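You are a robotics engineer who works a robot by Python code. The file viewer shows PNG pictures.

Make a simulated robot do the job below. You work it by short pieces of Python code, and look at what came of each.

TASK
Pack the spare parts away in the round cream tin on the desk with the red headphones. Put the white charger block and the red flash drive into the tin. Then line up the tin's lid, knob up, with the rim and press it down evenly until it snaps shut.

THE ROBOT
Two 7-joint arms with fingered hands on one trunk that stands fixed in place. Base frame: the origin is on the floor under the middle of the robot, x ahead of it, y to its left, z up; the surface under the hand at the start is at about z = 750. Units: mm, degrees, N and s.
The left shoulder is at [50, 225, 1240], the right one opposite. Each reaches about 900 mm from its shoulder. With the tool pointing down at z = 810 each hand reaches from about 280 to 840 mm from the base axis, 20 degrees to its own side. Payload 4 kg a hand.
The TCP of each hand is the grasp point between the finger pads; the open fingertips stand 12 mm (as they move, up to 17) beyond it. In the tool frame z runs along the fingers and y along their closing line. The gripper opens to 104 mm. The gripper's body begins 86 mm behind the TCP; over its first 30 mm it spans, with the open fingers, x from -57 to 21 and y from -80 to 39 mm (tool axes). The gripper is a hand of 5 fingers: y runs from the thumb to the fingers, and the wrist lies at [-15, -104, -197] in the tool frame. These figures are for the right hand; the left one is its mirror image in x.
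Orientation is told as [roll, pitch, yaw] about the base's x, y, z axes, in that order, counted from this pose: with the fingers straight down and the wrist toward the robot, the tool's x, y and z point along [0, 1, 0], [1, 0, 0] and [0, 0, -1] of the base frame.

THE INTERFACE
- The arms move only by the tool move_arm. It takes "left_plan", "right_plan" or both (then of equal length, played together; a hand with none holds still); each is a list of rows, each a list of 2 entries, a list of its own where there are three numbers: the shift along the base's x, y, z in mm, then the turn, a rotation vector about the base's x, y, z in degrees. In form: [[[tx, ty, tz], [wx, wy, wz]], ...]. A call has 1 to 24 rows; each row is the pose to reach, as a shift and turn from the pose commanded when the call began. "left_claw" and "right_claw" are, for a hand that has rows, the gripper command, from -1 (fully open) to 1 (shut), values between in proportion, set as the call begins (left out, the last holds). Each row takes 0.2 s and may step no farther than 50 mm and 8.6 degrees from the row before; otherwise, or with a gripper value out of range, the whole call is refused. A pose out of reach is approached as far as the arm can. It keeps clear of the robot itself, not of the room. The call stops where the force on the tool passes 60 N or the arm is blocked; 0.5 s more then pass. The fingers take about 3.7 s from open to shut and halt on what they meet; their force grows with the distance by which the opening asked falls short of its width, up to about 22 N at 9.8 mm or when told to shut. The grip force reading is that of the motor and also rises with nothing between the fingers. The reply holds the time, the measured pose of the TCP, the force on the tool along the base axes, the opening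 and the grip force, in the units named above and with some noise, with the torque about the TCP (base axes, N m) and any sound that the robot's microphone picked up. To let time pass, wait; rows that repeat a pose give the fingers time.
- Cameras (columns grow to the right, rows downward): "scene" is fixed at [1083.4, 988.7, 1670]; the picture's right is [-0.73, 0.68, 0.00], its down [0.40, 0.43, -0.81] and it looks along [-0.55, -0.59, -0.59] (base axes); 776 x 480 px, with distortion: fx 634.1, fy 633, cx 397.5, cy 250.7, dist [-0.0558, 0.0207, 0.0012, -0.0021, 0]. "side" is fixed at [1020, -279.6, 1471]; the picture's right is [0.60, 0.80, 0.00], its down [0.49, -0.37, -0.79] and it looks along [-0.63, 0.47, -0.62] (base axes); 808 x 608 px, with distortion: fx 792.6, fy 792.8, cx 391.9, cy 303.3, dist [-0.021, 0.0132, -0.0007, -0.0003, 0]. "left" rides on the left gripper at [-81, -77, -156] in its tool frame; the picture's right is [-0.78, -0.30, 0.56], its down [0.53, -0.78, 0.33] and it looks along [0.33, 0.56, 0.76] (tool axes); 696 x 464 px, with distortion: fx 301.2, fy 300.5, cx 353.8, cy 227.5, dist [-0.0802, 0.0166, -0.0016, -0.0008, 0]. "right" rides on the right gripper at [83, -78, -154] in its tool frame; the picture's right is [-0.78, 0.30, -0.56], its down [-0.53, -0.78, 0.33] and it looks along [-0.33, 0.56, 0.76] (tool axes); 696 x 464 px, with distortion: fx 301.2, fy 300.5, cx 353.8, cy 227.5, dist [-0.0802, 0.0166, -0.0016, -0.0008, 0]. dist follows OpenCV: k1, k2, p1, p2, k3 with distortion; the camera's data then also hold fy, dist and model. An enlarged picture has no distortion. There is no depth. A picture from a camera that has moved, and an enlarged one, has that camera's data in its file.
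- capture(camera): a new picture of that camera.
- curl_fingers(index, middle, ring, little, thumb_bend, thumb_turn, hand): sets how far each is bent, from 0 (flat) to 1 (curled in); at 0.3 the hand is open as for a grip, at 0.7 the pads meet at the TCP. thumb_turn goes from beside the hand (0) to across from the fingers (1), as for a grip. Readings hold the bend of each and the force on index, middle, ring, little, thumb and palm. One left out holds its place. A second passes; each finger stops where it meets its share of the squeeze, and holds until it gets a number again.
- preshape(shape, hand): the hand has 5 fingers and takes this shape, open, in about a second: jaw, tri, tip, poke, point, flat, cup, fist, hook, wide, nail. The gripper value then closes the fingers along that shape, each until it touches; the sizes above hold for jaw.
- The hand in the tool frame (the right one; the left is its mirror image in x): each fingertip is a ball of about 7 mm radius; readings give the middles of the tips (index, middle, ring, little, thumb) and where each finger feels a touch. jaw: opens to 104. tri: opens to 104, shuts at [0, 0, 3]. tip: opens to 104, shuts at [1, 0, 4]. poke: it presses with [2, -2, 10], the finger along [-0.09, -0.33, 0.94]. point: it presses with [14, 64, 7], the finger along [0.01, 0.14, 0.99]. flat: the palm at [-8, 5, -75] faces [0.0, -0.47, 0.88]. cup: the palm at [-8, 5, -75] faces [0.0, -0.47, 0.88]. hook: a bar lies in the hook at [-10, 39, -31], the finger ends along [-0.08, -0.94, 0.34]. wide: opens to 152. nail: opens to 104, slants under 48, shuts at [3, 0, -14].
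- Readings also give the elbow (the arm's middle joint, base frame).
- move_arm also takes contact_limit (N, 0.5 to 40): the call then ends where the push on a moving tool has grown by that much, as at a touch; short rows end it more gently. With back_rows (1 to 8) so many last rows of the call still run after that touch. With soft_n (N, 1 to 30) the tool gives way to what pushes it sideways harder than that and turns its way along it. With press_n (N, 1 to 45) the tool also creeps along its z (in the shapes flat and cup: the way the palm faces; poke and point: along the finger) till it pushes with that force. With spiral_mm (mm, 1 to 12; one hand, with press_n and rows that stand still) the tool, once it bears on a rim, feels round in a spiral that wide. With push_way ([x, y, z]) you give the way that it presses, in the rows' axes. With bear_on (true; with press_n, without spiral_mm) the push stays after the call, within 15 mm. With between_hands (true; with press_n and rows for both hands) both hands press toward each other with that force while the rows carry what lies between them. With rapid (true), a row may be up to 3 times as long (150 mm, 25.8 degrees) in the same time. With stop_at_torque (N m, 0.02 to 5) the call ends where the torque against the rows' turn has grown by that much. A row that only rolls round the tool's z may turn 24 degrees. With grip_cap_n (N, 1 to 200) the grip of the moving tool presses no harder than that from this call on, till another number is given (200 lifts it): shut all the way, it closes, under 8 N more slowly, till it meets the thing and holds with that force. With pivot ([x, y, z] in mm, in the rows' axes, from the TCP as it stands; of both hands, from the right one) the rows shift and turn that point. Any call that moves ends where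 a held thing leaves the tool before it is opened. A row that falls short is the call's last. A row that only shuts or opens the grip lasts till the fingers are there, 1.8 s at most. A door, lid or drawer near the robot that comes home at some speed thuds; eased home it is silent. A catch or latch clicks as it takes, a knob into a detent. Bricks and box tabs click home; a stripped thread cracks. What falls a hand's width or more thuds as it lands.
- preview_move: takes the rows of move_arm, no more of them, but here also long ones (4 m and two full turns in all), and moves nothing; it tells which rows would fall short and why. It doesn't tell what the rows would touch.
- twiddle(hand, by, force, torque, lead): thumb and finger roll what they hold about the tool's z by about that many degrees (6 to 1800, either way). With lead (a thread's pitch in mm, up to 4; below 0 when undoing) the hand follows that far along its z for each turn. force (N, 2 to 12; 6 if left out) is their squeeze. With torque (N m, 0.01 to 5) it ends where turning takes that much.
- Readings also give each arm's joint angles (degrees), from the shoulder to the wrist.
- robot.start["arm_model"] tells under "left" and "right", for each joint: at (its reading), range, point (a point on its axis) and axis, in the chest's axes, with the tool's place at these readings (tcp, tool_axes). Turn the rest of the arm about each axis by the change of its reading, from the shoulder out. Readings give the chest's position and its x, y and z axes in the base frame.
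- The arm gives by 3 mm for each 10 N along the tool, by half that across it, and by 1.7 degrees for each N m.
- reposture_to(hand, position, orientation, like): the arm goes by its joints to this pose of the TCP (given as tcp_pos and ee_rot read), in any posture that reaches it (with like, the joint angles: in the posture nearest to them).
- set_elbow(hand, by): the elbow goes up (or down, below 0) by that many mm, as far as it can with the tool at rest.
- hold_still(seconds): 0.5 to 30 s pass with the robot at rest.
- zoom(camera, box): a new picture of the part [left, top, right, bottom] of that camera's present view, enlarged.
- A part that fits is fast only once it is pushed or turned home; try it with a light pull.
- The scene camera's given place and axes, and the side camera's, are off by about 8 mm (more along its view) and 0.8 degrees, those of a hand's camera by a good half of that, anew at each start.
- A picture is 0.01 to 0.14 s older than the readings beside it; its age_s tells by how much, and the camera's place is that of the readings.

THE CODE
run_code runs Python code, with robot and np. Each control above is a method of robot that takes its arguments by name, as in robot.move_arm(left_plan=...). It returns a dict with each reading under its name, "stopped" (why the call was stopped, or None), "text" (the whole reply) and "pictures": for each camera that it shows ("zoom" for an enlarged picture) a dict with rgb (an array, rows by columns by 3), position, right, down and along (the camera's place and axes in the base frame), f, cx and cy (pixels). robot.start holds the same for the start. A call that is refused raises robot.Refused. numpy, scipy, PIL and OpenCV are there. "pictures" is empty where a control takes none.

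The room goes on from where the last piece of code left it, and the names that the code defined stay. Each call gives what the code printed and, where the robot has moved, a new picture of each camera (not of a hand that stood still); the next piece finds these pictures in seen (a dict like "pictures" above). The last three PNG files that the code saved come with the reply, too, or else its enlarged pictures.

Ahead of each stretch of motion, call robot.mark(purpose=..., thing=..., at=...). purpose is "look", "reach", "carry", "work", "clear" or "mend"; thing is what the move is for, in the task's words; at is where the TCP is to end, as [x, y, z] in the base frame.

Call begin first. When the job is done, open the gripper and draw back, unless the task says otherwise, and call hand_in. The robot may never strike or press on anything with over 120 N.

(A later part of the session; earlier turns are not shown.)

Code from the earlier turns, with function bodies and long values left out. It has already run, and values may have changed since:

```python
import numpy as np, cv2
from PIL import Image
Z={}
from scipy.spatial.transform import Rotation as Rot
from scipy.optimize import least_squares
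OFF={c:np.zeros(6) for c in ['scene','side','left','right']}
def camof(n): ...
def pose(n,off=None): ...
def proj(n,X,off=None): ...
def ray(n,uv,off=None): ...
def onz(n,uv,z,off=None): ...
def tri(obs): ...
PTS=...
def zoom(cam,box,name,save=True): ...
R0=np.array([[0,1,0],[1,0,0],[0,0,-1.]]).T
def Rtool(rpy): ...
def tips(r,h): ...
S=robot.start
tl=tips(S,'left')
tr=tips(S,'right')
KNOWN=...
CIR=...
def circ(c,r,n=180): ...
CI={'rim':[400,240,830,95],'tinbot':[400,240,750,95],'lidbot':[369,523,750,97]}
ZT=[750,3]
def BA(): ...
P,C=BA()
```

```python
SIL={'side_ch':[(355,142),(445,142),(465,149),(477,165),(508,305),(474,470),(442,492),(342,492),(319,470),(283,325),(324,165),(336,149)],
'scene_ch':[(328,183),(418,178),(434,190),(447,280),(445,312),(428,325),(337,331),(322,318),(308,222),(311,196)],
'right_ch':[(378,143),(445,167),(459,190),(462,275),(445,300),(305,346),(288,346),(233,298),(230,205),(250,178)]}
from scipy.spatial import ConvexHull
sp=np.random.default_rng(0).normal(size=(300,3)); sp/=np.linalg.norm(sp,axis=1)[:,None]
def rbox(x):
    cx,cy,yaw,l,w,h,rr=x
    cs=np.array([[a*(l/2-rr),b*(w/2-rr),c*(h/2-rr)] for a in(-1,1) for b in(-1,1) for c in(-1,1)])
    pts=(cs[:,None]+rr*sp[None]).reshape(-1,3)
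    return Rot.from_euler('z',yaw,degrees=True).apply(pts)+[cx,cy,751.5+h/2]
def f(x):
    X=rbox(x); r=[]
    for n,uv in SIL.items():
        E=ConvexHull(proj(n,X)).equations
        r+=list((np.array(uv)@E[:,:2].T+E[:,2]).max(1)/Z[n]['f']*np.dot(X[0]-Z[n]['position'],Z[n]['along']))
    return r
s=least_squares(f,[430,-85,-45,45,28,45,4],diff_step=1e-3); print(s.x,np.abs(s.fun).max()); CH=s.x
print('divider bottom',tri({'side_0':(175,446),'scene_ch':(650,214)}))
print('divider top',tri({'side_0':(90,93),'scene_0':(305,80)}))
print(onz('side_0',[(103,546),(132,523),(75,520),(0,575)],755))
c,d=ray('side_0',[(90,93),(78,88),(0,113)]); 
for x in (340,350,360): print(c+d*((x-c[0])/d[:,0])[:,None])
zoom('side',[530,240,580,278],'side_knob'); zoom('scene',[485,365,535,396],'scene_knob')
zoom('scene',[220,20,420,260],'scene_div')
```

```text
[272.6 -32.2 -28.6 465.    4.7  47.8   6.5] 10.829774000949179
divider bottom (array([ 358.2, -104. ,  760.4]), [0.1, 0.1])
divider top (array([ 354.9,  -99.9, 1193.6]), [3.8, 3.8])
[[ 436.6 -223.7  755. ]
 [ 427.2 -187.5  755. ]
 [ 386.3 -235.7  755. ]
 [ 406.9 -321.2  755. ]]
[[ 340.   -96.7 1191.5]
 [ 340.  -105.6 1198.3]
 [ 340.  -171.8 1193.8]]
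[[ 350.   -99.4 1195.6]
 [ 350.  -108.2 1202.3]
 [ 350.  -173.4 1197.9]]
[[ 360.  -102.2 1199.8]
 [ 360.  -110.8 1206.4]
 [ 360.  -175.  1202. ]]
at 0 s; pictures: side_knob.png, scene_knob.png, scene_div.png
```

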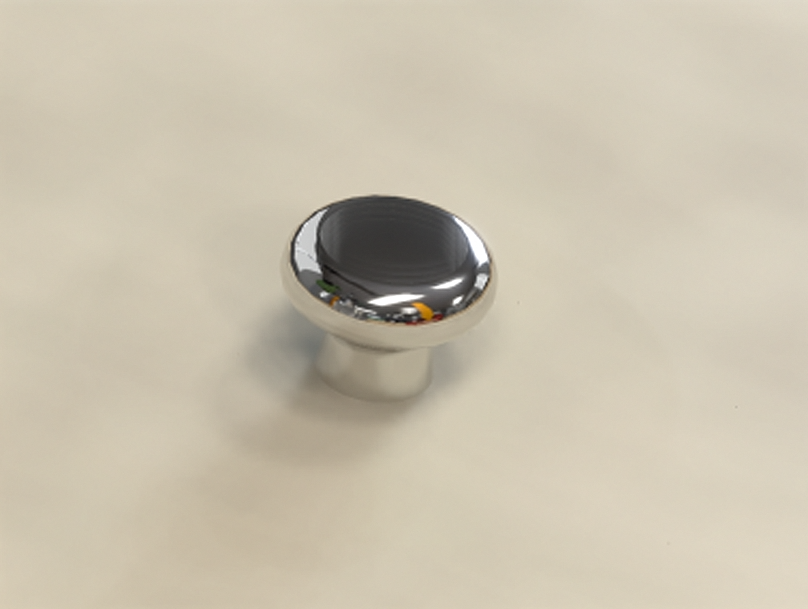

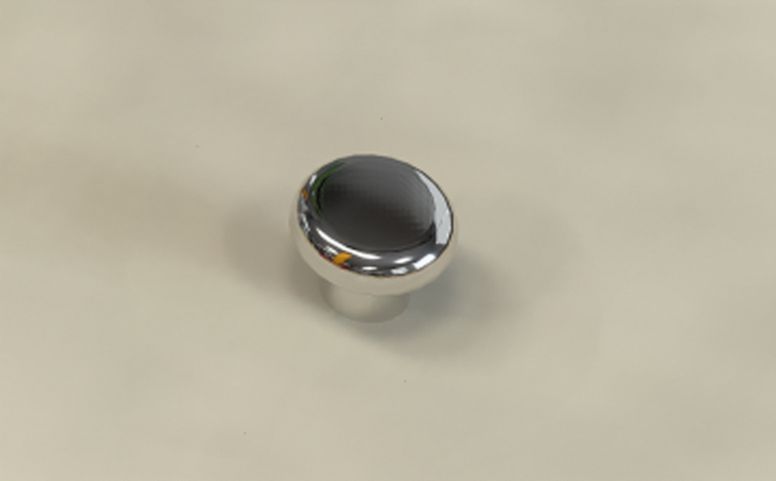

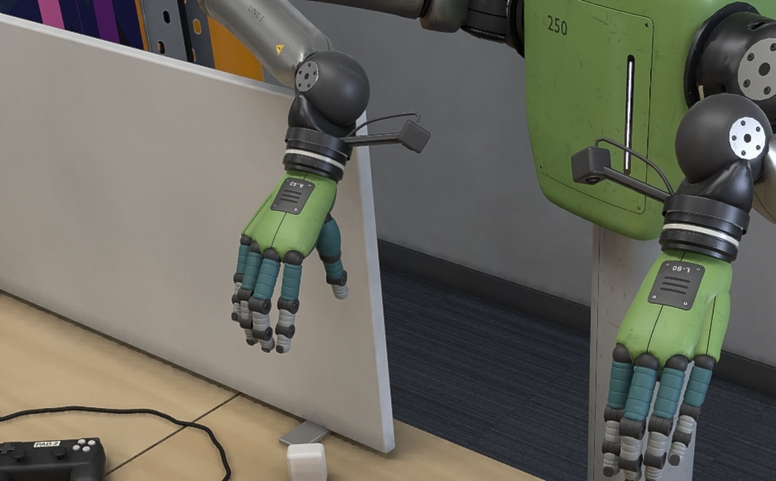

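```python
X0,_=tri({'side_ch':(396,317),'scene_ch':(378,255),'right_ch':(346,245)}); print(X0,_)
s=least_squares(f,[X0[0],X0[1],-45,45,28,45,4],diff_step=1e-3); print(s.x,np.abs(s.fun).max()); CH=s.x
K=P['knob']
for n,w,ws in(('side_knob',216,114),('scene_knob',170,88)):
    k=np.dot(K-Z[n]['position'],Z[n]['along'])/Z[n]['f']; print(n,w*k,ws*k)
print('top',tri({'side_knob':(397,243),'scene_knob':(376,203)}))
print('head mid',tri({'side_knob':(389,271),'scene_knob':(375,224)}))
print('foot',tri({'side_knob':(374,364),'scene_knob':(367,290)}))
print('divider',tri({'side_0':(90,93),'scene_div':(358,108)}))
print(onz('scene_0',[(65,140),(160,178),(240,213),(318,245)],760))
print('fd',onz('side_fd',[(447,138),(556,208),(368,410),(262,335)],759.5))
print('headph',onz('side_0',[(612,378),(735,320),(735,445),(768,380)],770))
print('monitor',onz('side_0',[(698,112),(775,142)],755))
```

```text
[ 455.1 -131.1  775.4] [0.6, 0.7, 0.8]
[ 455.7 -130.3  -36.9   43.3   27.4   48.8    4.9] 0.9406001388368358
side_knob 21.405380395452347 11.29728409759985
scene_knob 21.643836502816566 11.20386830734034
top (array([373.8, 515.5, 785.3]), [0.2, 0.2])
head mid (array([373.4, 515.6, 781.5]), [0.1, 0.1])
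foot (array([373.3, 515.8, 769.8]), [0.2, 0.2])
divider (array([ 355.4, -101.6, 1201.3]), [3.3, 3.3])
[[  609.  -1177.9   760. ]
 [  491.7  -708.3   760. ]
 [  419.5  -373.8   760. ]
 [  355.2  -108.8   760. ]]
fd [[714.6 245.8 759.5]
 [731.5 248.6 759.5]
 [738.1 203.  759.5]
 [721.4 200.8 759.5]]
headph [[597.8 389.9 770. ]
 [624.  618.8 770. ]
 [760.7 417.1 770. ]
 [721.4 546.8 770. ]]
monitor [[ 156.6 1184.1  755. ]
 [ 334.2 1189.8  755. ]]
at 0 s; pictures: none, as the robot has not moved
```

```python
AM=S['arm_model']; CP=np.array(S['chest position'])
def fk(h,q):
    m=AM[h]; R=np.eye(3); t=np.zeros(3); pts=[];ax=[]
    for i in range(7):
        p=R@np.array(m['point'][i])+t; a=R@np.array(m['axis'][i]); pts.append(p+CP); ax.append(a)
        Ri=Rot.from_rotvec(a*np.radians(q[i]-m['at'][i])).as_matrix(); R=Ri@R; t=Ri@(t-p)+p
    return R@np.array(m['tcp'])+t+CP, R@np.array(m['tool_axes']).T, np.array(pts), np.array(ax)
def sim(h,q,poses):
    q=np.array(q,float); out=[]
    for p,R in poses:
        for it in range(30):
            x,Rx,pts,ax=fk(h,q); J=np.r_[np.cross(ax,x-pts).T/1000,ax.T]
            e=np.r_[(p-x)/1000,Rot.from_matrix(R@Rx.T).as_rotvec()]
            q+=np.degrees(np.linalg.pinv(J)@e)*.3
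        out.append((q.copy(),pts[3],pts[5]))
    return out
CMD={h:(np.array(S[h+'_tcp_pos']),Rtool([0,0,S[h+'_ee_rot'][2]])) for h in('left','right')}
from scipy.interpolate import BSpline
def path(h,via,rpy=None,n=None,step=36,rstep=7,rspan=(0,1),start=None,ease=.35):
    p0,Ra=start or CMD[h]; cp=np.array([p0]+[np.array(v,float) for v in via]); k=min(2,len(cp)-1)
    kn=np.r_[[0]*k,np.linspace(0,1,len(cp)-k+1),[1]*k]; D=BSpline(kn,cp,k)(np.linspace(0,1,400))
    L=np.r_[0,np.cumsum(np.linalg.norm(np.diff(D,axis=0),axis=1))]+np.arange(400)*1e-9
    Rb=Ra if rpy is None else (Rtool(rpy) if np.ndim(rpy)==1 else rpy); w=Rot.from_matrix(Rb@Ra.T).as_rotvec()
    if n is None: n=int(max(2,np.ceil(L[-1]/step),np.ceil(np.degrees(np.linalg.norm(w))/rstep/(rspan[1]-rspan[0]))))
    t=np.arange(1,n+1)/n; s=t-ease*np.sin(2*np.pi*t)/(2*np.pi)
    pos=np.c_[[np.interp(s*L[-1],L,D[:,i]) for i in range(3)]].T
    u=np.clip((t-rspan[0])/(rspan[1]-rspan[0]),0,1)
    return [(pos[i],Rot.from_rotvec(w*u[i]).as_matrix()@Ra) for i in range(n)]
def rows(h,poses):
    p0,Ra=CMD[h]; return [[[float(v) for v in p-p0],[float(v) for v in Rot.from_matrix(R@Ra.T).as_rotvec(degrees=True)]] for p,R in poses]
for tgt,yaw in(([504,0,1253],23.7),([620,-200,1200],23.7),([640,-250,1200],0),([600,-100,1230],23.7)):
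    ps=path('right',[tgt],[0,0,yaw]); o=sim('right',S['right_joint angles'],ps)
    print(tgt,o[len(o)//2][1],o[-1]); 
    r=robot.preview_move(right_plan=rows('right',ps)); print(r['text'])
pl=path('left',[[500,150,1020],[456,-130,950],[456,-130,860]],[0,0,-126.9],rstep=8)
for (p,R),o in zip(pl,sim('left',S['left_joint angles'],pl)): print(p,*o)
r=robot.preview_move(left_plan=rows('left',pl)); print(r)
```

```text
[504, 0, 1253] [ 331.5 -375.6 1384.4] (array([121.6,  27.6, -91.9, 103.2,  90.3, -73.8,  55.8]), array([ 322.1, -370.1, 1406.4]), array([ 414.3,  -55.7, 1450.2]))
every row is in reach
right fingertips at the last pose, as now bent (base frame): [[555.0, 28.0, 1249.0], [563.0, 13.0, 1248.0], [570.0, -2.0, 1252.0], [574.0, -17.0, 1271.0], [451.0, -24.0, 1250.0]]
[620, -200, 1200] [ 296.1 -455.1 1337.2] (array([114.2,  46.8, -98.7,  90.7,  93.3, -64.2,  22.2]), array([ 282.6, -467.3, 1340.8]), array([ 530.3, -255.7, 1397.2]))
every row is in reach
right fingertips at the last pose, as now bent (base frame): [[671.0, -172.0, 1196.0], [679.0, -187.0, 1195.0], [686.0, -202.0, 1199.0], [690.0, -217.0, 1218.0], [567.0, -224.0, 1197.0]]
[640, -250, 1200] [ 298.1 -452.  1339.2] (array([ 116.6,   46.8, -102.6,   89.3,   82.7,  -69.8,   44.5]), array([ 278.6, -467.4, 1349.1]), array([ 535.5, -264.9, 1397.2]))
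every row is in reach
right fingertips at the last pose, as now bent (base frame): [[699.0, -244.0, 1196.0], [700.0, -261.0, 1195.0], [700.0, -278.0, 1199.0], [698.0, -293.0, 1218.0], [582.0, -250.0, 1197.0]]
[600, -100, 1230] [ 324.5 -411.3 1353.1] (array([116.5,  36.1, -96.1,  91.8,  91.3, -67.8,  35. ]), array([ 314.4, -415.5, 1369. ]), array([ 510.3, -155.7, 1427.2]))
every row is in reach
right fingertips at the last pose, as now bent (base frame): [[651.0, -72.0, 1226.0], [659.0, -87.0, 1225.0], [666.0, -102.0, 1229.0], [670.0, -117.0, 1248.0], [547.0, -124.0, 1227.0]]
[ 472.2  410.6 1108.8] [ 28.5  68.3  -4.2 121.5  57.4 -96.1  42.7] [ 129.8  549.2 1134.2] [ 367.5  396.8 1306. ]
[ 474.4  388.3 1101.3] [ 28.5  66.9  -5.2 122.2  59.4 -93.4  37.5] [ 133.7  545.7 1127. ] [ 368.8  389.  1298.5]
[ 476.7  363.7 1093. ] [ 29.4  65.   -7.  122.8  61.2 -91.3  32.2] [ 140.7  540.6 1118.3] [ 372.2  379.  1290.2]
[ 479.   336.  1083.8] [ 30.9  62.4  -9.8 123.1  62.5 -89.7  27. ] [ 151.4  533.2 1107.9] [ 377.7  365.5 1281. ]
[ 481.4  304.7 1073.4] [ 32.8  59.2 -13.3 123.3  63.4 -88.7  22.1] [ 165.5  522.7 1096.1] [ 385.1  347.8 1270.7]
[ 483.7  269.6 1062. ] [ 35.   55.3 -17.4 123.1  63.7 -88.   17.4] [ 182.7  508.8 1083.2] [ 394.3  325.6 1259.2]
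[ 485.6  231.  1049.6] [ 37.3  50.8 -21.8 122.5  63.6 -87.5  12.9] [ 202.1  490.9 1070. ] [ 404.8  298.8 1246.8]
[ 486.9  189.5 1036.5] [ 39.4  45.8 -26.6 121.2  63.2 -87.    8.5] [ 222.4  469.3 1057.4] [ 416.2  267.8 1233.8]
[ 487.3  146.2 1023.2] [ 41.3  40.6 -31.3 119.2  62.7 -86.4   3.9] [ 242.6  444.4 1046.1] [ 428.1  233.5 1220.5]
[ 486.3  102.2 1010.2] [ 43.1  35.3 -35.9 116.5  62.5 -85.7  -0.9] [ 261.6  417.  1037. ] [ 439.7  196.8 1207.4]
[483.7  58.6 997.8] [ 44.8  30.  -40.1 113.1  62.7 -85.   -5.9] [ 278.7  388.1 1030.3] [ 450.6  158.8 1195.1]
[479.   16.9 986.7] [ 46.3  24.8 -44.  109.2  63.5 -84.3 -11.4] [ 293.6  358.8 1026.3] [ 460.   120.7 1184. ]
[473.  -21.7 975.8] [ 47.6  19.9 -47.4 104.8  64.8 -83.6 -17.3] [ 305.7  330.  1024.3] [ 468.5   83.7 1173. ]
[467.7 -55.6 962. ] [ 48.6  15.4 -50.3  99.7  66.5 -82.9 -24.3] [ 314.6  302.8 1023.4] [ 477.7   49.4 1159.3]
[463.3 -83.8 945.3] [ 49.4  11.4 -52.9  94.   68.7 -82.4 -32.3] [ 320.5  277.9 1023.2] [ 487.7   18.8 1142.5]
[ 459.9 -105.4  925.8] [ 49.9   7.8 -55.1  87.8  71.1 -82.3 -41.2] [ 324.3  255.8 1023.6] [ 498.2   -7.1 1123.1]
[ 457.6 -119.9  904.4] [ 50.4   4.7 -57.   81.4  73.6 -82.7 -50.9] [ 326.4  236.6 1024.5] [ 509.1  -27.9 1101.7]
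[ 456.4 -127.7  882.2] [ 50.8   2.1 -58.7  74.8  76.  -83.9 -61. ] [ 327.9  219.9 1026. ] [ 520.1  -43.7 1079.5]
[ 456. -130.  860.] [ 51.3  -0.4 -60.2  68.2  78.  -85.6 -71.3] [ 329.1  204.8 1028.5] [ 530.7  -55.6 1057.3]
{'stopped': None, 'text': 'left hand would fall short: row 14, 15, 16, 17, 18, 19 (row 14: the arm would meet the other arm; short by 20.0 mm and 5.0 degrees; another posture of the arm reaches the last pose)\nleft fingertips at the last pose, as now bent (base frame): [[417.0, -172.0, 857.0], [430.0, -183.0, 856.0], [443.0, -194.0, 860.0], [457.0, -200.0, 879.0], [492.0, -82.0, 858.0]]', 'left hand would fall short': 'row 14, 15, 16, 17, 18, 19 (row 14: the arm would meet the other arm; short by 20.0 mm and 5.0 degrees; another posture of the arm reaches the last pose)', 'left fingertips at the last pose, as now bent (base frame)': [[417.0, -172.0, 857.0], [430.0, -183.0, 856.0], [443.0, -194.0, 860.0], [457.0, -200.0, 879.0], [492.0, -82.0, 858.0]], 'pictures': {}}
at 0 s; pictures: scene, side
```

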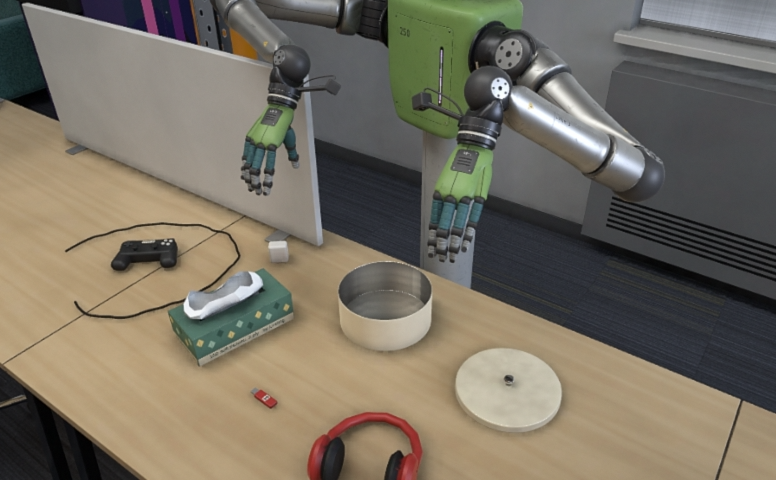

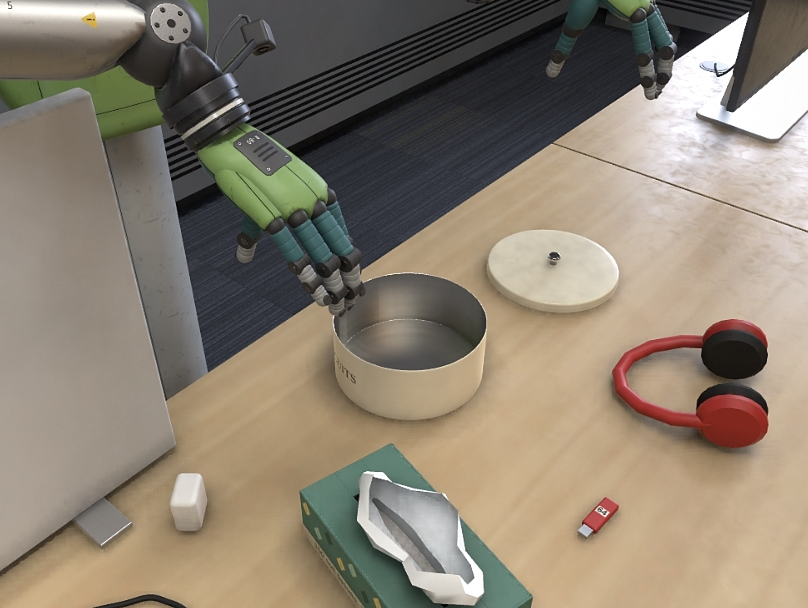

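```python
def claw(o): return float(np.clip(1-2*o/104,-1,1))
def show(r,hs=('left',)):
    print('stopped:',r['stopped'],'clock',r.get('clock'))
    for k,v in r.items():
        if k in('text','pictures','stopped','clock') or k.startswith('chest'): continue
        if any(k.startswith(h+'_') for h in('left','right') if h not in hs): continue
        print(' ',k,v)
def go(left=None,right=None,**kw):
    global LAST
    a={}
    if left: a['left_plan']=rows('left',left)
    if right: a['right_plan']=rows('right',right)
    r=robot.move_arm(**a,**kw); LAST=r
    for h,ps in(('left',left),('right',right)):
        if ps:
            if r['stopped'] or 'press_n' in kw or 'soft_n' in kw or np.linalg.norm(np.array(r[h+'_tcp_pos'])-ps[-1][0])>3: CMD[h]=(np.array(r[h+'_tcp_pos']),Rtool(r[h+'_ee_rot']))
            else: CMD[h]=ps[-1]
    show(r,[h for h,ps in(('left',left),('right',right)) if ps]); return r
PL=path('left',[[470,150,1020],[456,-130,960],[456,-130,850]],[0,0,-126.9],n=20)
PR=path('right',[[540,-70,1190],[610,-220,1230]],n=11); PR+= [PR[-1]]*9
print(robot.preview_move(left_plan=rows('left',PL),right_plan=rows('right',PR))['text'])
t=robot.preview_move(left_plan=rows('left',PL+[(np.array([456,-130,780.]),PL[-1][1])]),right_plan=rows('right',PR+[PR[-1]]))['text']; print(t)
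if t.startswith('every row'):
    robot.mark(purpose='reach',thing='white charger block',at=[456,-130,850])
    show(robot.preshape(shape='tri',hand='left'))
    r=go(PL[:6],PR[:6],left_claw=claw(58))
```

```text
every row is in reach
left fingertips at the last pose, as now bent (base frame): [[417.0, -172.0, 847.0], [430.0, -183.0, 846.0], [443.0, -194.0, 850.0], [457.0, -200.0, 869.0], [492.0, -82.0, 848.0]]
right fingertips at the last pose, as now bent (base frame): [[661.0, -192.0, 1226.0], [669.0, -207.0, 1225.0], [676.0, -222.0, 1229.0], [680.0, -237.0, 1248.0], [557.0, -244.0, 1227.0]]
every row is in reach
left fingertips at the last pose, as now bent (base frame): [[417.0, -172.0, 777.0], [430.0, -183.0, 776.0], [443.0, -194.0, 780.0], [457.0, -200.0, 799.0], [492.0, -82.0, 778.0]]
right fingertips at the last pose, as now bent (base frame): [[661.0, -192.0, 1226.0], [669.0, -207.0, 1225.0], [676.0, -222.0, 1229.0], [680.0, -237.0, 1248.0], [557.0, -244.0, 1227.0]]
stopped: None clock 0.9
  left_tcp_pos [470.0, 431.7, 1116.0]
  left_ee_rot [0.0, 0.1, 23.6]
  left_contact_force [0.3, -0.3, 0.5]
  left_torque [-0.02, 0.0, -0.01]
  left_opening 102.1
  left_gripper_force 0.1
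  left_shape tri
  left_bend [0.31, 0.3, 0.92, 0.92, 0.3, 0.97]
  left_finger forces [0.0, 0.0, 0.0, 0.0, 0.0, 0.1]
  left_fingertips [[-8.9, 58.0, 2.9], [8.6, 58.5, 4.2], [25.6, -8.3, -50.8], [36.6, -8.8, -56.3], [-0.1, -59.4, 1.5]]
  left_joint angles [29.2, 69.3, -4.2, 120.4, 55.0, -99.1, 47.8]
  left_elbow [129.3, 552.7, 1140.8]
stopped: None clock 2.6
  left_tcp_pos [469.7, 276.3, 1065.8]
  left_ee_rot [0.3, 0.1, -21.4]
  left_contact_force [-0.3, -0.3, 0.2]
  left_torque [0.02, -0.02, 0.0]
  left_opening 57.2
  left_gripper_force 0.1
  left_shape tri
  left_bend [0.48, 0.48, 0.95, 0.96, 0.48, 1.0]
  left_finger forces [0.0, 0.0, 0.0, 0.0, 0.1, 0.1]
  left_fingertips [[-7.8, 36.1, 3.2], [9.1, 36.1, 4.2], [25.4, -6.8, -54.1], [35.1, -8.5, -62.0], [-0.5, -35.5, 2.8]]
  left_joint angles [33.2, 57.5, -15.7, 125.9, 63.6, -88.3, 20.8]
  left_elbow [173.8, 516.6, 1088.9]
  right_tcp_pos [559.7, -108.2, 1174.7]
  right_ee_rot [0.0, 0.0, 23.7]
  right_contact_force [0.5, -0.2, 0.8]
  right_torque [-0.01, 0.03, 0.02]
  right_opening 103.8
  right_gripper_force 0.1
  right_shape jaw
  right_bend [0.3, 0.3, 0.3, 0.3, 0.3, 0.97]
  right_finger forces [0.0, 0.0, 0.0, 0.1, 0.0, 0.0]
  right_fingertips [[5.7, 58.0, 3.2], [-10.7, 58.9, 3.6], [-27.8, 58.9, -0.1], [-42.6, 57.1, -18.7], [0.0, -58.7, 2.1]]
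  right_joint angles [114.1, 42.4, -98.4, 105.5, 84.7, -64.7, 43.5]
  right_elbow [299.5, -448.9, 1345.4]
  left joints allow a turn about the tool's z of [200.0, -150.0]
  right joints allow a turn about the tool's z of [160.0, -160.0]
at 3 s; pictures: scene, right, left, side
```

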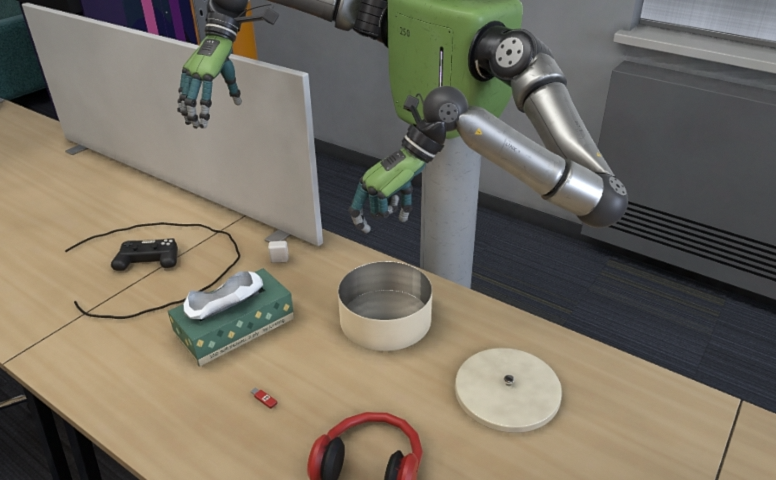

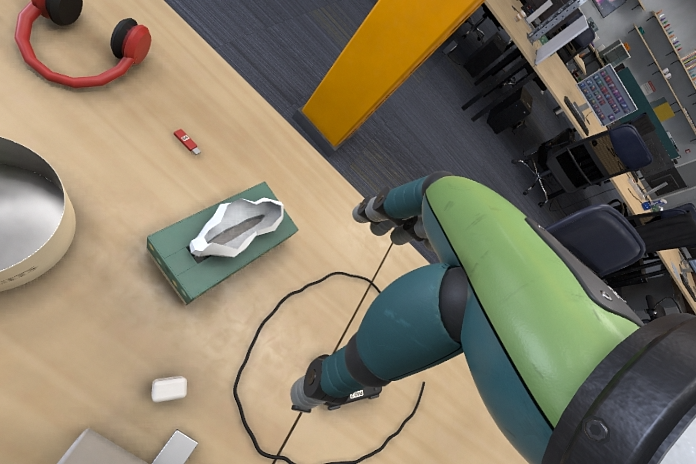

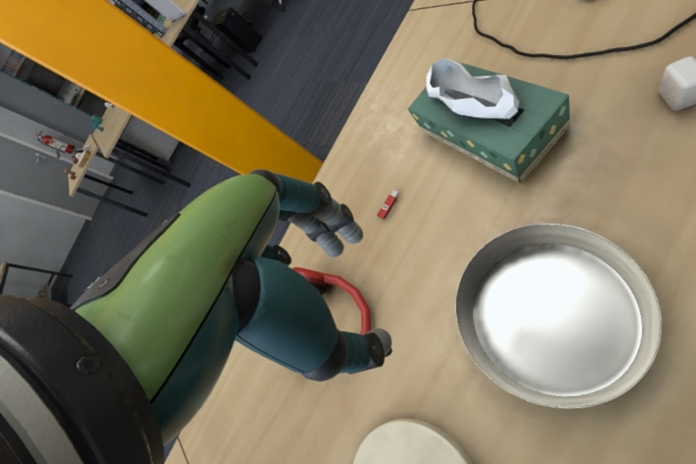

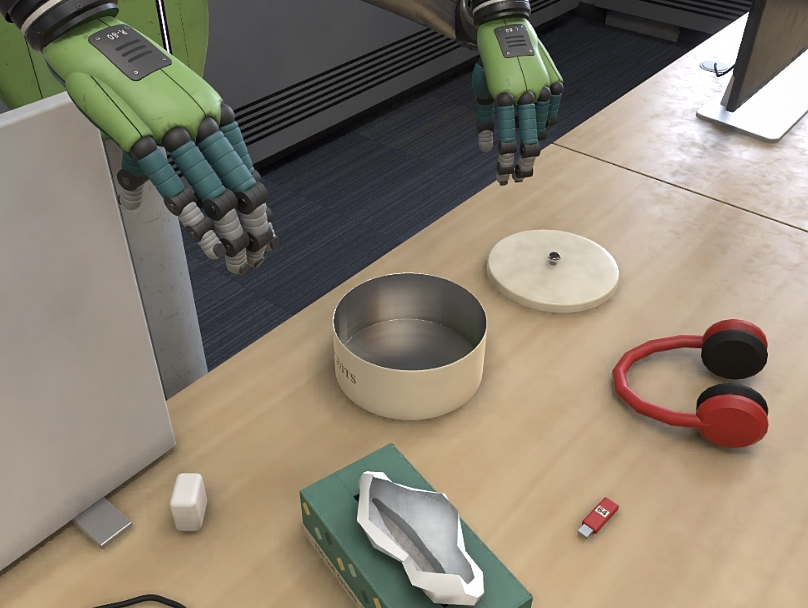

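```python
print(proj('side_0',[[661,-192,1226],[680,-237,1248],[557,-244,1227]]))
def over(n,curves=(),pts=(),name=None):
    im=np.ascontiguousarray(Z[n]['rgb']).copy()
    for X in curves:
        for u in proj(n,X):
            if np.all(np.abs(u)<5000): cv2.circle(im,(int(round(u[0])),int(round(u[1]))),1,(0,0,255),-1)
    for X in pts:
        u=proj(n,X)[0]
        if np.all(np.abs(u)<5000): cv2.drawMarker(im,(int(round(u[0])),int(round(u[1]))),(0,255,0),0,9,1)
    Image.fromarray(im).save((name or n)+'.png')
zoom('left',[400,215,696,415],'left_tin1'); over('left_tin1',[circ(C['rim'][:3],C['rim'][3],60)])
zoom('left',[400,50,600,190],'left_box1'); over('left_box1',pts=[P[k] for k in 'ABCD'])
zoom('left',[350,180,425,230],'left_fd1'); over('left_fd1',pts=[P[k] for k in ('TL','TR','BR','BL','PL','PR')])
```

```text
[[118.6 274.5]
 [ 32.  289.7]
 [-37.2 220.2]]
at 3 s; pictures: left_tin1.png, left_box1.png, left_fd1.png
```

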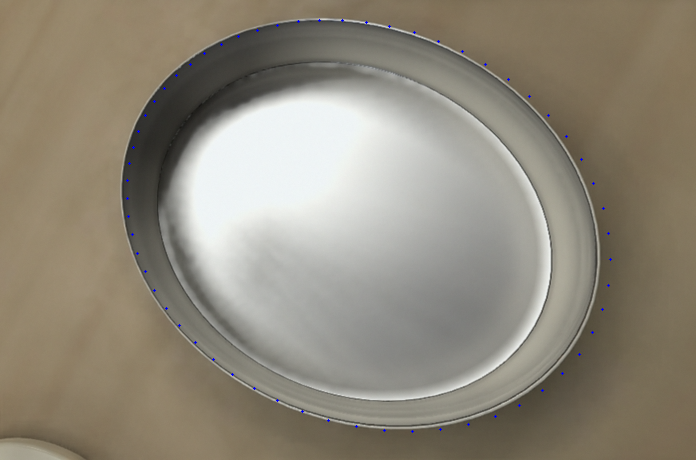

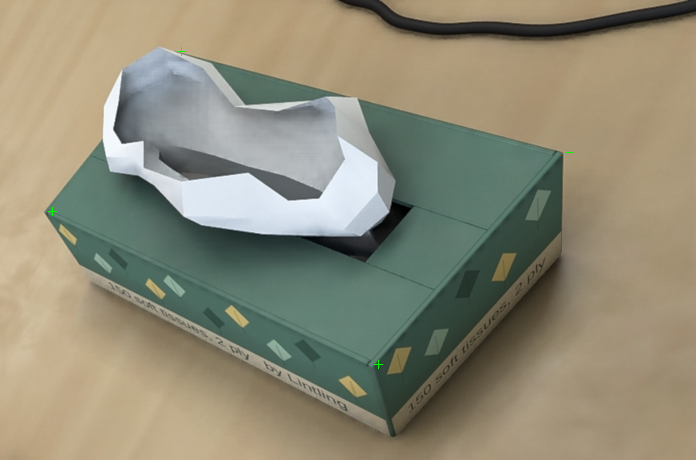

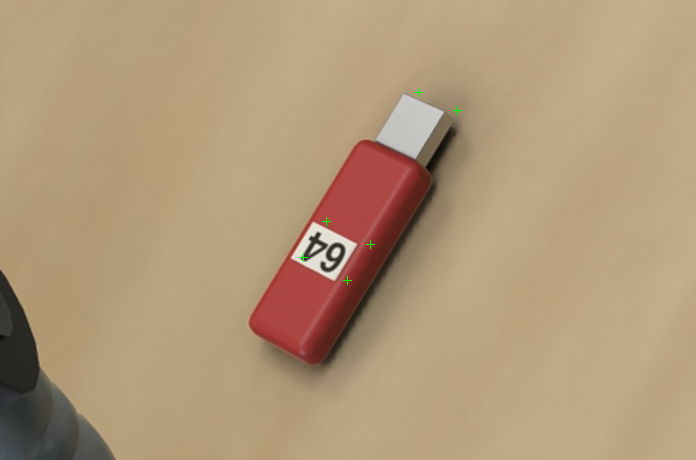

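```python
for k,uv in dict(TL=(333,281),TR=(290,259),BR=(312,222),BL=(357,245),PL=(443,112),PR=(405,94)).items(): PTS[k]['left_fd1']=uv
for k,uv in dict(A=(371,364),B=(561,153),C=(46,212)).items(): PTS[k]['left_box1']=uv
CIR['rim']['left_tin1']=[(122,190),(320,19),(599,255),(403,428),(232,375),(196,346)]
P,C=BA()
s=least_squares(f,CH,diff_step=1e-3); CH=s.x; print(CH)
r=go(PL[6:],PR[6:])
```

```text
rms 0.5750475319963912 max 3.322489510239137
scene [1.42, -0.86, 7.81, 0.41, -0.72, 0.02]
side [-3.25, -3.05, 2.15, -0.28, 0.15, -0.04]
left [0.77, -0.04, 2.17, -0.01, -0.13, -0.1]
right [6.15, -1.03, 6.68, 0.14, 0.09, -0.21]
{'TL': array([720.2, 229.6, 762.8]), 'TR': array([733. , 231.4, 762.7]), 'BR': array([734.2, 222.6, 762.9]), 'BL': array([721.4, 220.8, 762.6]), 'PL': array([727.1, 188.1, 760.2]), 'PR': array([738.3, 189.6, 760.1]), 'knob': array([376. , 513.2, 786.3]), 'A': array([556.1,  68.8, 824.5]), 'B': array([551.4, -44.3, 824.2]), 'C': array([775.9,  60.2, 825.1]), 'D': array([772.3, -53.4, 824.3])}
{'rim': array([411.6, 205.9, 837.6,  96.5]), 'tinbot': array([411.5, 206. , 753.4,  96.5]), 'lidbot': array([376. , 513.3, 752.7,  98.9])}
[ 458.4 -130.9  -36.8   44.8   29.    52.8    8.4]
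stopped: None clock 6.0
  left_tcp_pos [455.9, -128.0, 851.4]
  left_ee_rot [0.1, -0.1, -126.7]
  left_contact_force [-0.2, -0.3, 0.1]
  left_torque [0.03, -0.02, 0.03]
  left_opening 57.2
  left_gripper_force 0.0
  left_shape tri
  left_bend [0.48, 0.48, 0.95, 0.96, 0.48, 1.0]
  left_finger forces [0.0, 0.1, 0.0, 0.0, 0.1, 0.0]
  left_fingertips [[-7.8, 36.1, 3.2], [9.1, 36.1, 4.2], [25.4, -6.8, -54.1], [35.1, -8.5, -62.0], [0.0, -37.3, 3.3]]
  left_joint angles [51.1, 0.0, -61.3, 67.5, 78.7, -84.2, -72.1]
  left_elbow [329.7, 208.3, 1026.6]
  right_tcp_pos [607.5, -219.2, 1232.2]
  right_ee_rot [0.0, 0.0, 23.7]
  right_contact_force [0.7, 0.2, -0.1]
  right_torque [0.0, -0.02, -0.03]
  right_opening 103.8
  right_gripper_force 0.1
  right_shape jaw
  right_bend [0.3, 0.3, 0.3, 0.3, 0.3, 0.97]
  right_finger forces [0.0, 0.0, 0.1, 0.1, 0.0, 0.0]
  right_fingertips [[5.7, 58.0, 3.2], [-10.7, 58.9, 3.6], [-27.8, 58.9, -0.1], [-42.6, 57.1, -18.7], [0.0, -58.7, 2.1]]
  right_joint angles [116.7, 49.1, -96.5, 90.5, 95.7, -68.5, 19.7]
  right_elbow [270.7, -477.3, 1346.5]
  left joints allow a turn about the tool's z of [60.0, -130.0]
  right joints allow a turn about the tool's z of [140.0, -100.0]
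at 6 s; pictures: scene, right, left, side
```

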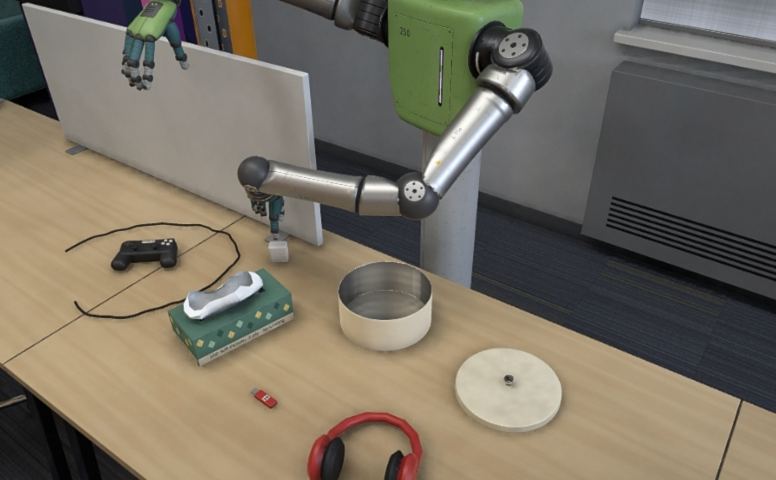

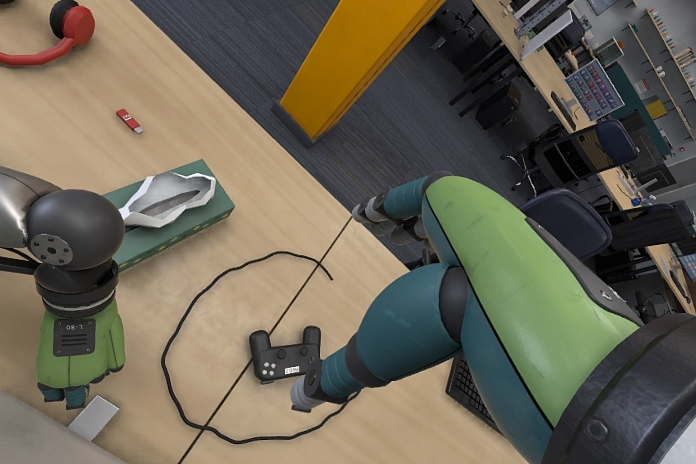

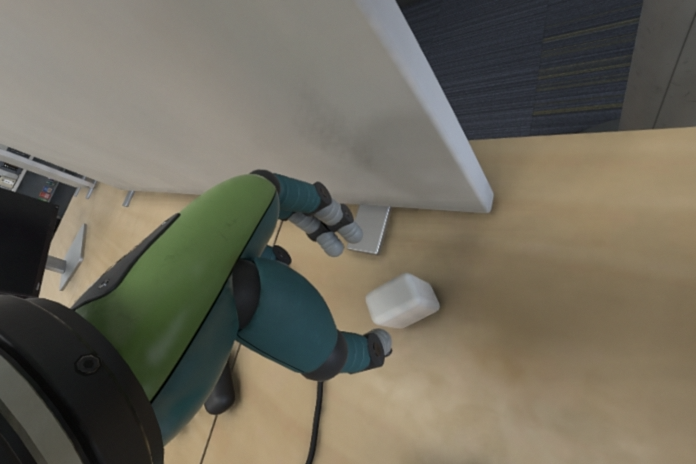

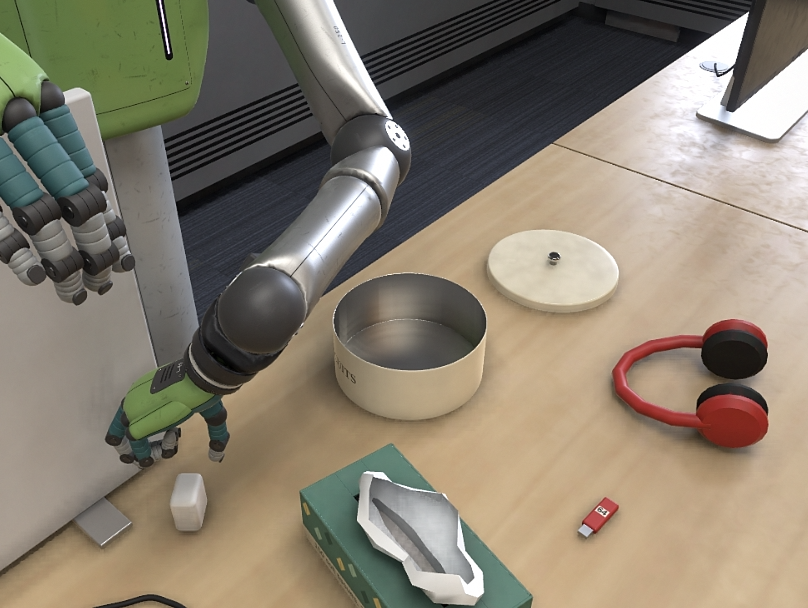

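```python
T=tips(LAST,'left'); print(T)
def hullpts(n,X):
    return X[ConvexHull(proj(n,X)).vertices]
CH=np.array([457.5,-130.7,-36.9,43.3,27.4,50,4.9])
zoom('left',[290,205,500,365],'left_ch2'); over('left_ch2',[hullpts('left_ch2',rbox(CH))],T)
zoom('side',[70,370,290,540],'side_ch2'); over('side_ch2',[hullpts('side_ch2',rbox(CH))],T)
zoom('scene',[215,190,335,270],'scene_ch2'); over('scene_ch2',[hullpts('scene_ch2',rbox(CH))],T)
```

```text
[[ 428.1 -152.3  848.2]
 [ 441.6 -162.4  847.3]
 [ 480.3 -137.6  905.5]
 [ 489.1 -142.   913.4]
 [ 478.2  -98.1  848. ]]
at 6 s; pictures: left_ch2.png, side_ch2.png, scene_ch2.png
```

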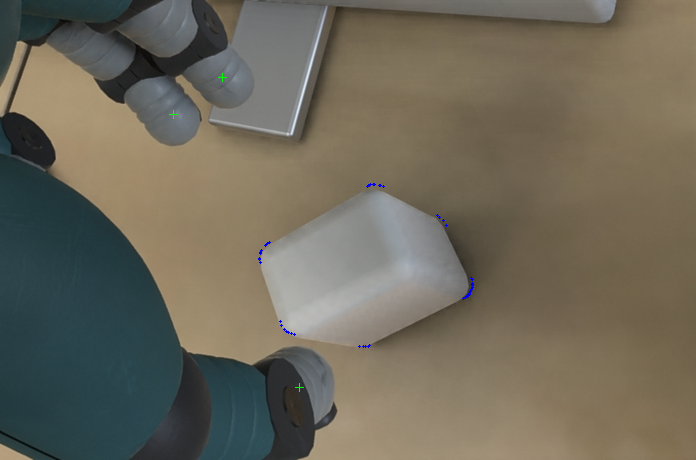

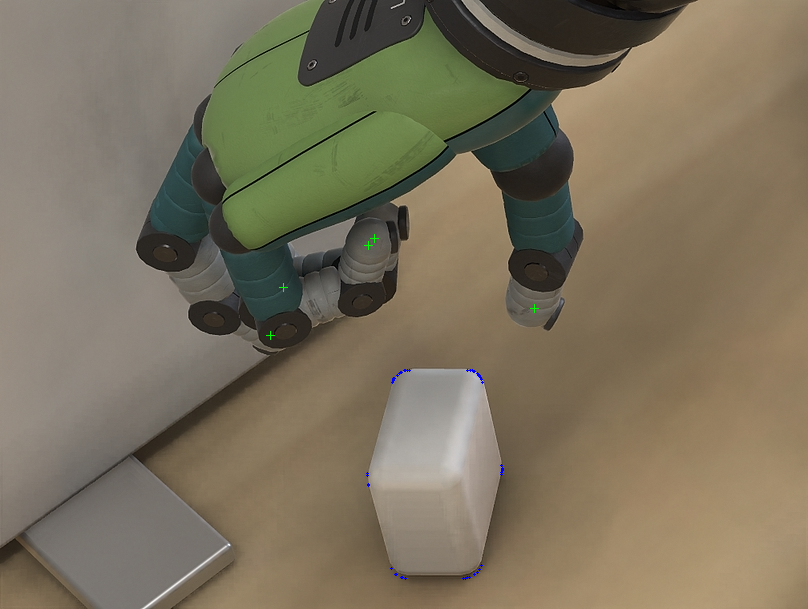

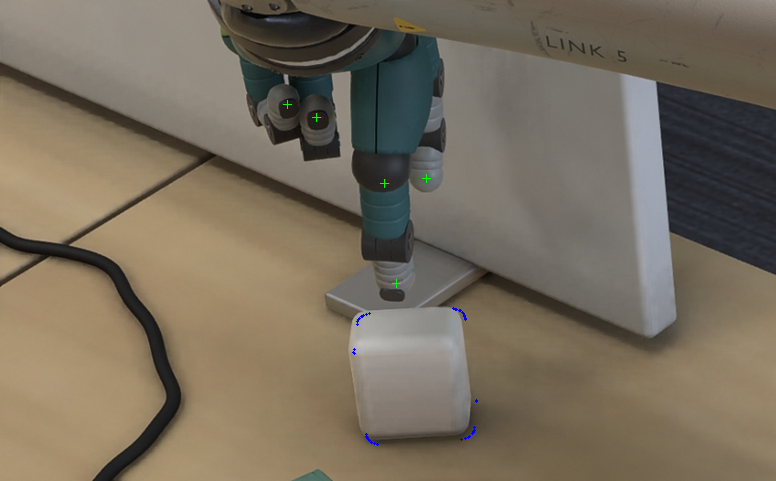

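```python
KNOWN+=[('left_ch2',(222,77),T[0]),('left_ch2',(172,116),T[1]),('side_ch2',(532,304),T[4]),('scene_ch2',(426,176),T[0]),('scene_ch2',(394,283),T[4])]
robot.mark(purpose='reach',thing='white charger block',at=[457.5,-130.7,788])
r=go(path('left',[[457.5,-130.7,830],[457.5,-130.7,788]],n=4))
if not r['stopped']:
    r=go([CMD['left']],left_claw=1,grip_cap_n=12)
```

```text
stopped: None clock 7.2
  left_tcp_pos [459.3, -128.7, 788.7]
  left_ee_rot [0.0, -0.1, -126.7]
  left_contact_force [-0.1, -0.9, 0.5]
  left_torque [0.0, 0.01, -0.01]
  left_opening 57.2
  left_gripper_force 0.1
  left_shape tri
  left_bend [0.48, 0.48, 0.95, 0.96, 0.48, 1.0]
  left_finger forces [0.0, 0.0, 0.0, 0.1, 0.1, 0.1]
  left_fingertips [[-7.8, 36.1, 3.2], [9.1, 36.1, 4.2], [25.4, -6.8, -54.1], [35.1, -8.5, -62.0], [0.0, -37.3, 3.3]]
  left_joint angles [48.8, -1.9, -64.1, 58.2, 78.4, -78.7, -79.9]
  left_elbow [312.9, 196.0, 1015.2]
  left joints allow a turn about the tool's z of [40.0, -120.0]
stopped: None clock 9.3
  left_tcp_pos [459.4, -128.4, 788.7]
  left_ee_rot [0.0, -0.2, -126.6]
  left_contact_force [-0.7, -0.4, -0.1]
  left_mean force [-0.02, -0.12, 0.06]
  left_torque [0.0, -0.01, 0.01]
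  left_opening 23.3
  left_gripper_force 12.0
  left_shape tri
  left_bend [0.62, 0.62, 0.98, 0.99, 0.59, 1.0]
  left_finger forces [5.2, 5.5, 0.0, 0.1, 10.6, 0.1]
  left_fingertips [[-8.9, 17.2, 4.0], [8.5, 17.0, 3.6], [24.3, -7.0, -59.4], [35.1, -8.1, -66.0], [0.1, -20.9, 3.5]]
  left_touch [[-9.2, 11.2, 4.0], [8.8, 11.8, 4.2], None, None, [0.6, -15.9, 2.3]]
  left_joint angles [48.8, -1.9, -64.0, 58.3, 78.4, -78.7, -79.8]
  left_elbow [316.5, 196.6, 1017.3]
  left joints allow a turn about the tool's z of [40.0, -120.0]
at 9 s; pictures: scene, left, side
```

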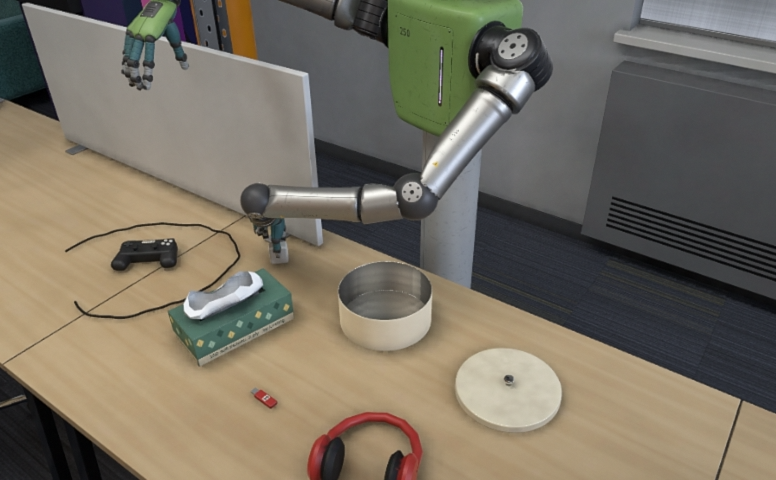

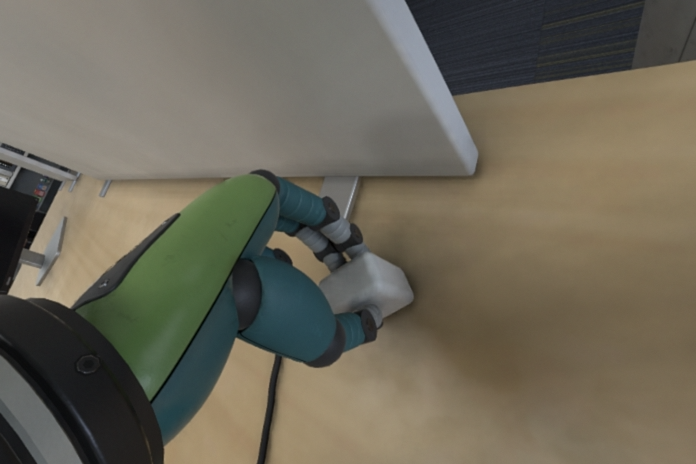

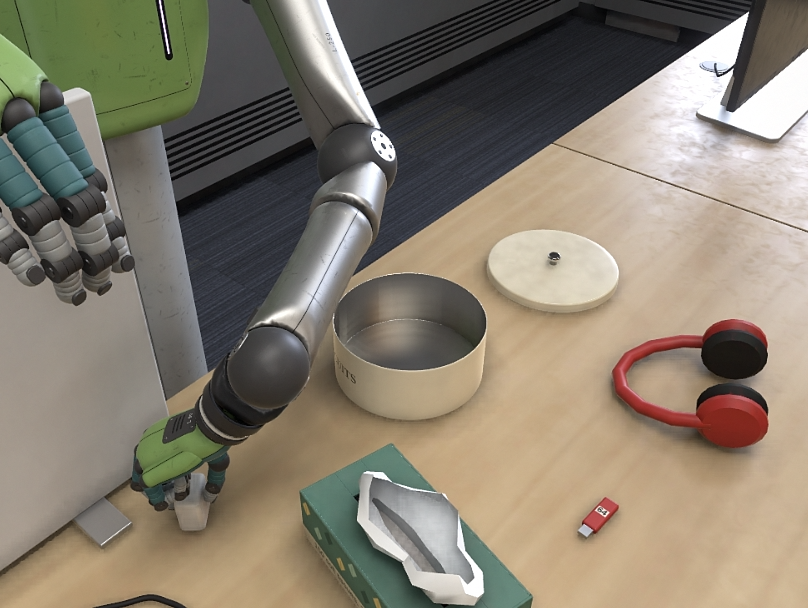

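```python
CMD['left']=(np.array([459.0,-128.7,788.7]),CMD['left'][1])
TC=np.array([411.3,206.2,0])
Rp=Rtool([0,0,-25]); pc=TC-43*Rp[:,0]-2*Rp[:,1]; print(pc)
ps=path('left',[[459,-128,915],[440,30,930],[pc[0],pc[1],925],[pc[0],pc[1],865]],[0,0,-25],n=16,rspan=(.1875,1))
for p,R in ps: print(p,p+R@[-81,-77,-156])
t=robot.preview_move(left_plan=rows('left',ps+[(np.array([pc[0],pc[1],788]),Rp)]))['text']; print(t)
if t.startswith('every row'):
    robot.mark(purpose='carry',thing='white charger block',at=[float(pc[0]),float(pc[1]),790])
    r=go(ps)
```

```text
[391.3 168.1   0. ]
[ 458.9 -128.2  806.6] [440.2 -17.6 962.3]
[ 458.8 -126.5  825.8] [440.  -16.  981.6]
[ 458.3 -122.8  847.4] [ 439.5  -12.2 1003.2]
[ 457.4 -115.3  871.6] [ 423.8   -8.3 1027.4]
[ 455.7 -100.6  896.4] [ 407.8    0.7 1052.2]
[452.6 -75.1 915.8] [ 391.5   18.7 1071.7]
[448.5 -41.3 923.2] [ 375.2   43.3 1079.1]
[443.   -5.4 925.9] [ 358.8   68.4 1081.8]
[435.7  30.3 927.6] [ 342.3   91.9 1083.5]
[426.8  64.2 928.1] [ 325.9  112.5 1084.1]
[417.   95.1 927.6] [ 310.5  129.2 1083.6]
[407.5 122.3 924.6] [ 297.3  141.5 1080.6]
[399.6 144.4 915.5] [ 287.9  148.5 1071.5]
[394.4 159.3 900.5] [ 283.2  148.  1056.5]
[391.9 166.3 882.8] [ 283.3  140.  1038.8]
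[391.3 168.1 865. ] [ 287.3  127.2 1021. ]
every row is in reach
left fingertips at the last pose, as now bent (base frame): [[402.0, 152.0, 783.0], [410.0, 168.0, 783.0], [395.0, 193.0, 847.0], [399.0, 203.0, 853.0], [372.0, 176.0, 784.0]]
stopped: None clock 13.0
  left_tcp_pos [390.3, 169.4, 866.6]
  left_ee_rot [-0.4, 0.0, -24.9]
  left_contact_force [-0.4, 0.5, 0.1]
  left_torque [0.0, -0.01, -0.01]
  left_opening 23.2
  left_gripper_force 11.8
  left_shape tri
  left_bend [0.63, 0.63, 1.0, 1.0, 0.59, 1.0]
  left_finger forces [5.7, 5.5, 0.0, 0.0, 11.1, 0.0]
  left_fingertips [[-8.9, 17.2, 4.0], [8.5, 17.0, 3.6], [24.6, -3.3, -65.1], [37.2, -6.5, -71.2], [0.1, -20.9, 3.5]]
  left_touch [[-9.5, 12.2, 4.1], [9.6, 12.3, 3.7], None, None, [0.4, -16.2, 3.7]]
  left_joint angles [9.3, 50.2, -36.5, 132.9, 27.6, -69.1, 31.6]
  left_elbow [104.7, 484.6, 1013.0]
  left joints allow a turn about the tool's z of [230.0, -90.0]
at 13 s; pictures: scene, left, side
```

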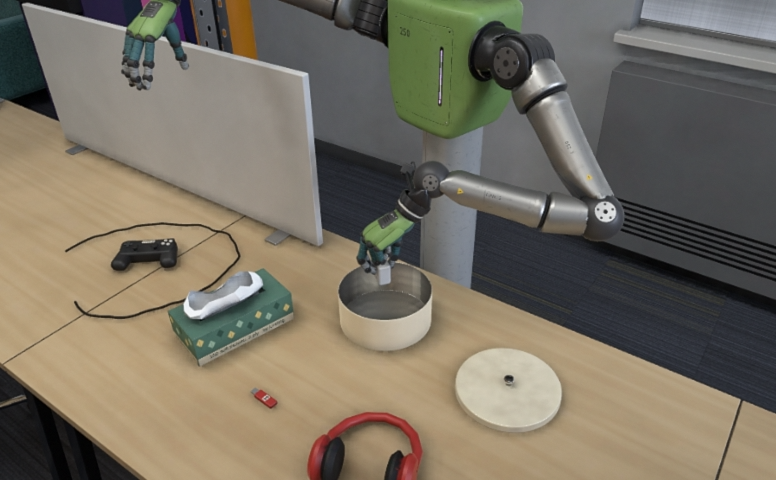

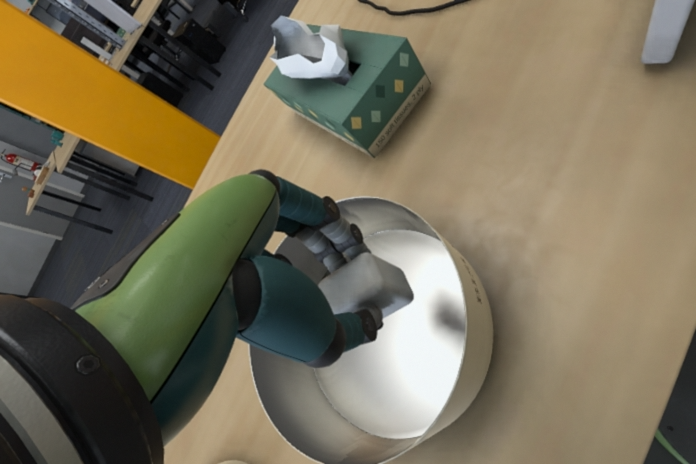

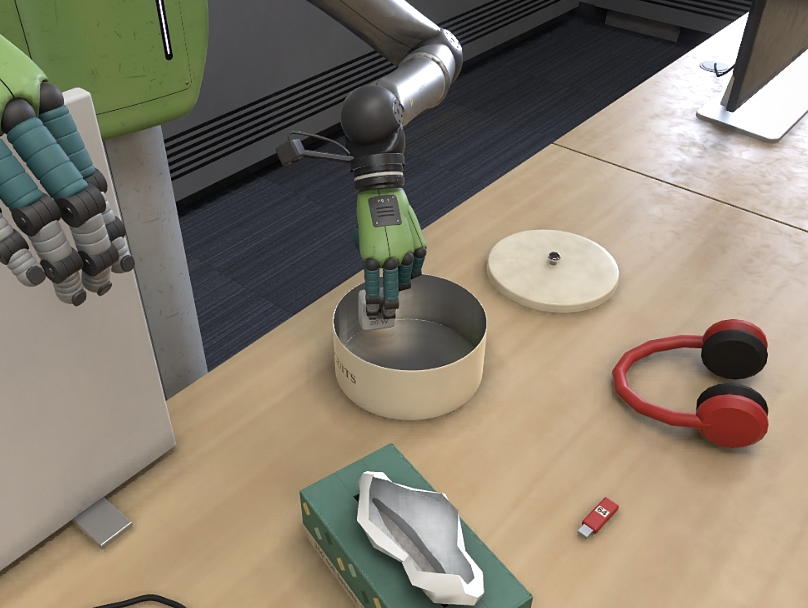

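```python
T=tips(LAST,'left')
rim=lambda dz=0: circ(C['rim'][:3]+[0,0,dz],C['rim'][3],90)
zoom('left',[150,170,590,464],'left_t3'); over('left_t3',[rim(),rim(77)],T)
zoom('side',[290,190,510,400],'side_t3'); over('side_t3',[rim()],T)
zoom('scene',[320,200,460,330],'scene_t3'); over('scene_t3',[rim()],T)
```

```text
at 13 s; pictures: left_t3.png, side_t3.png, scene_t3.png
```

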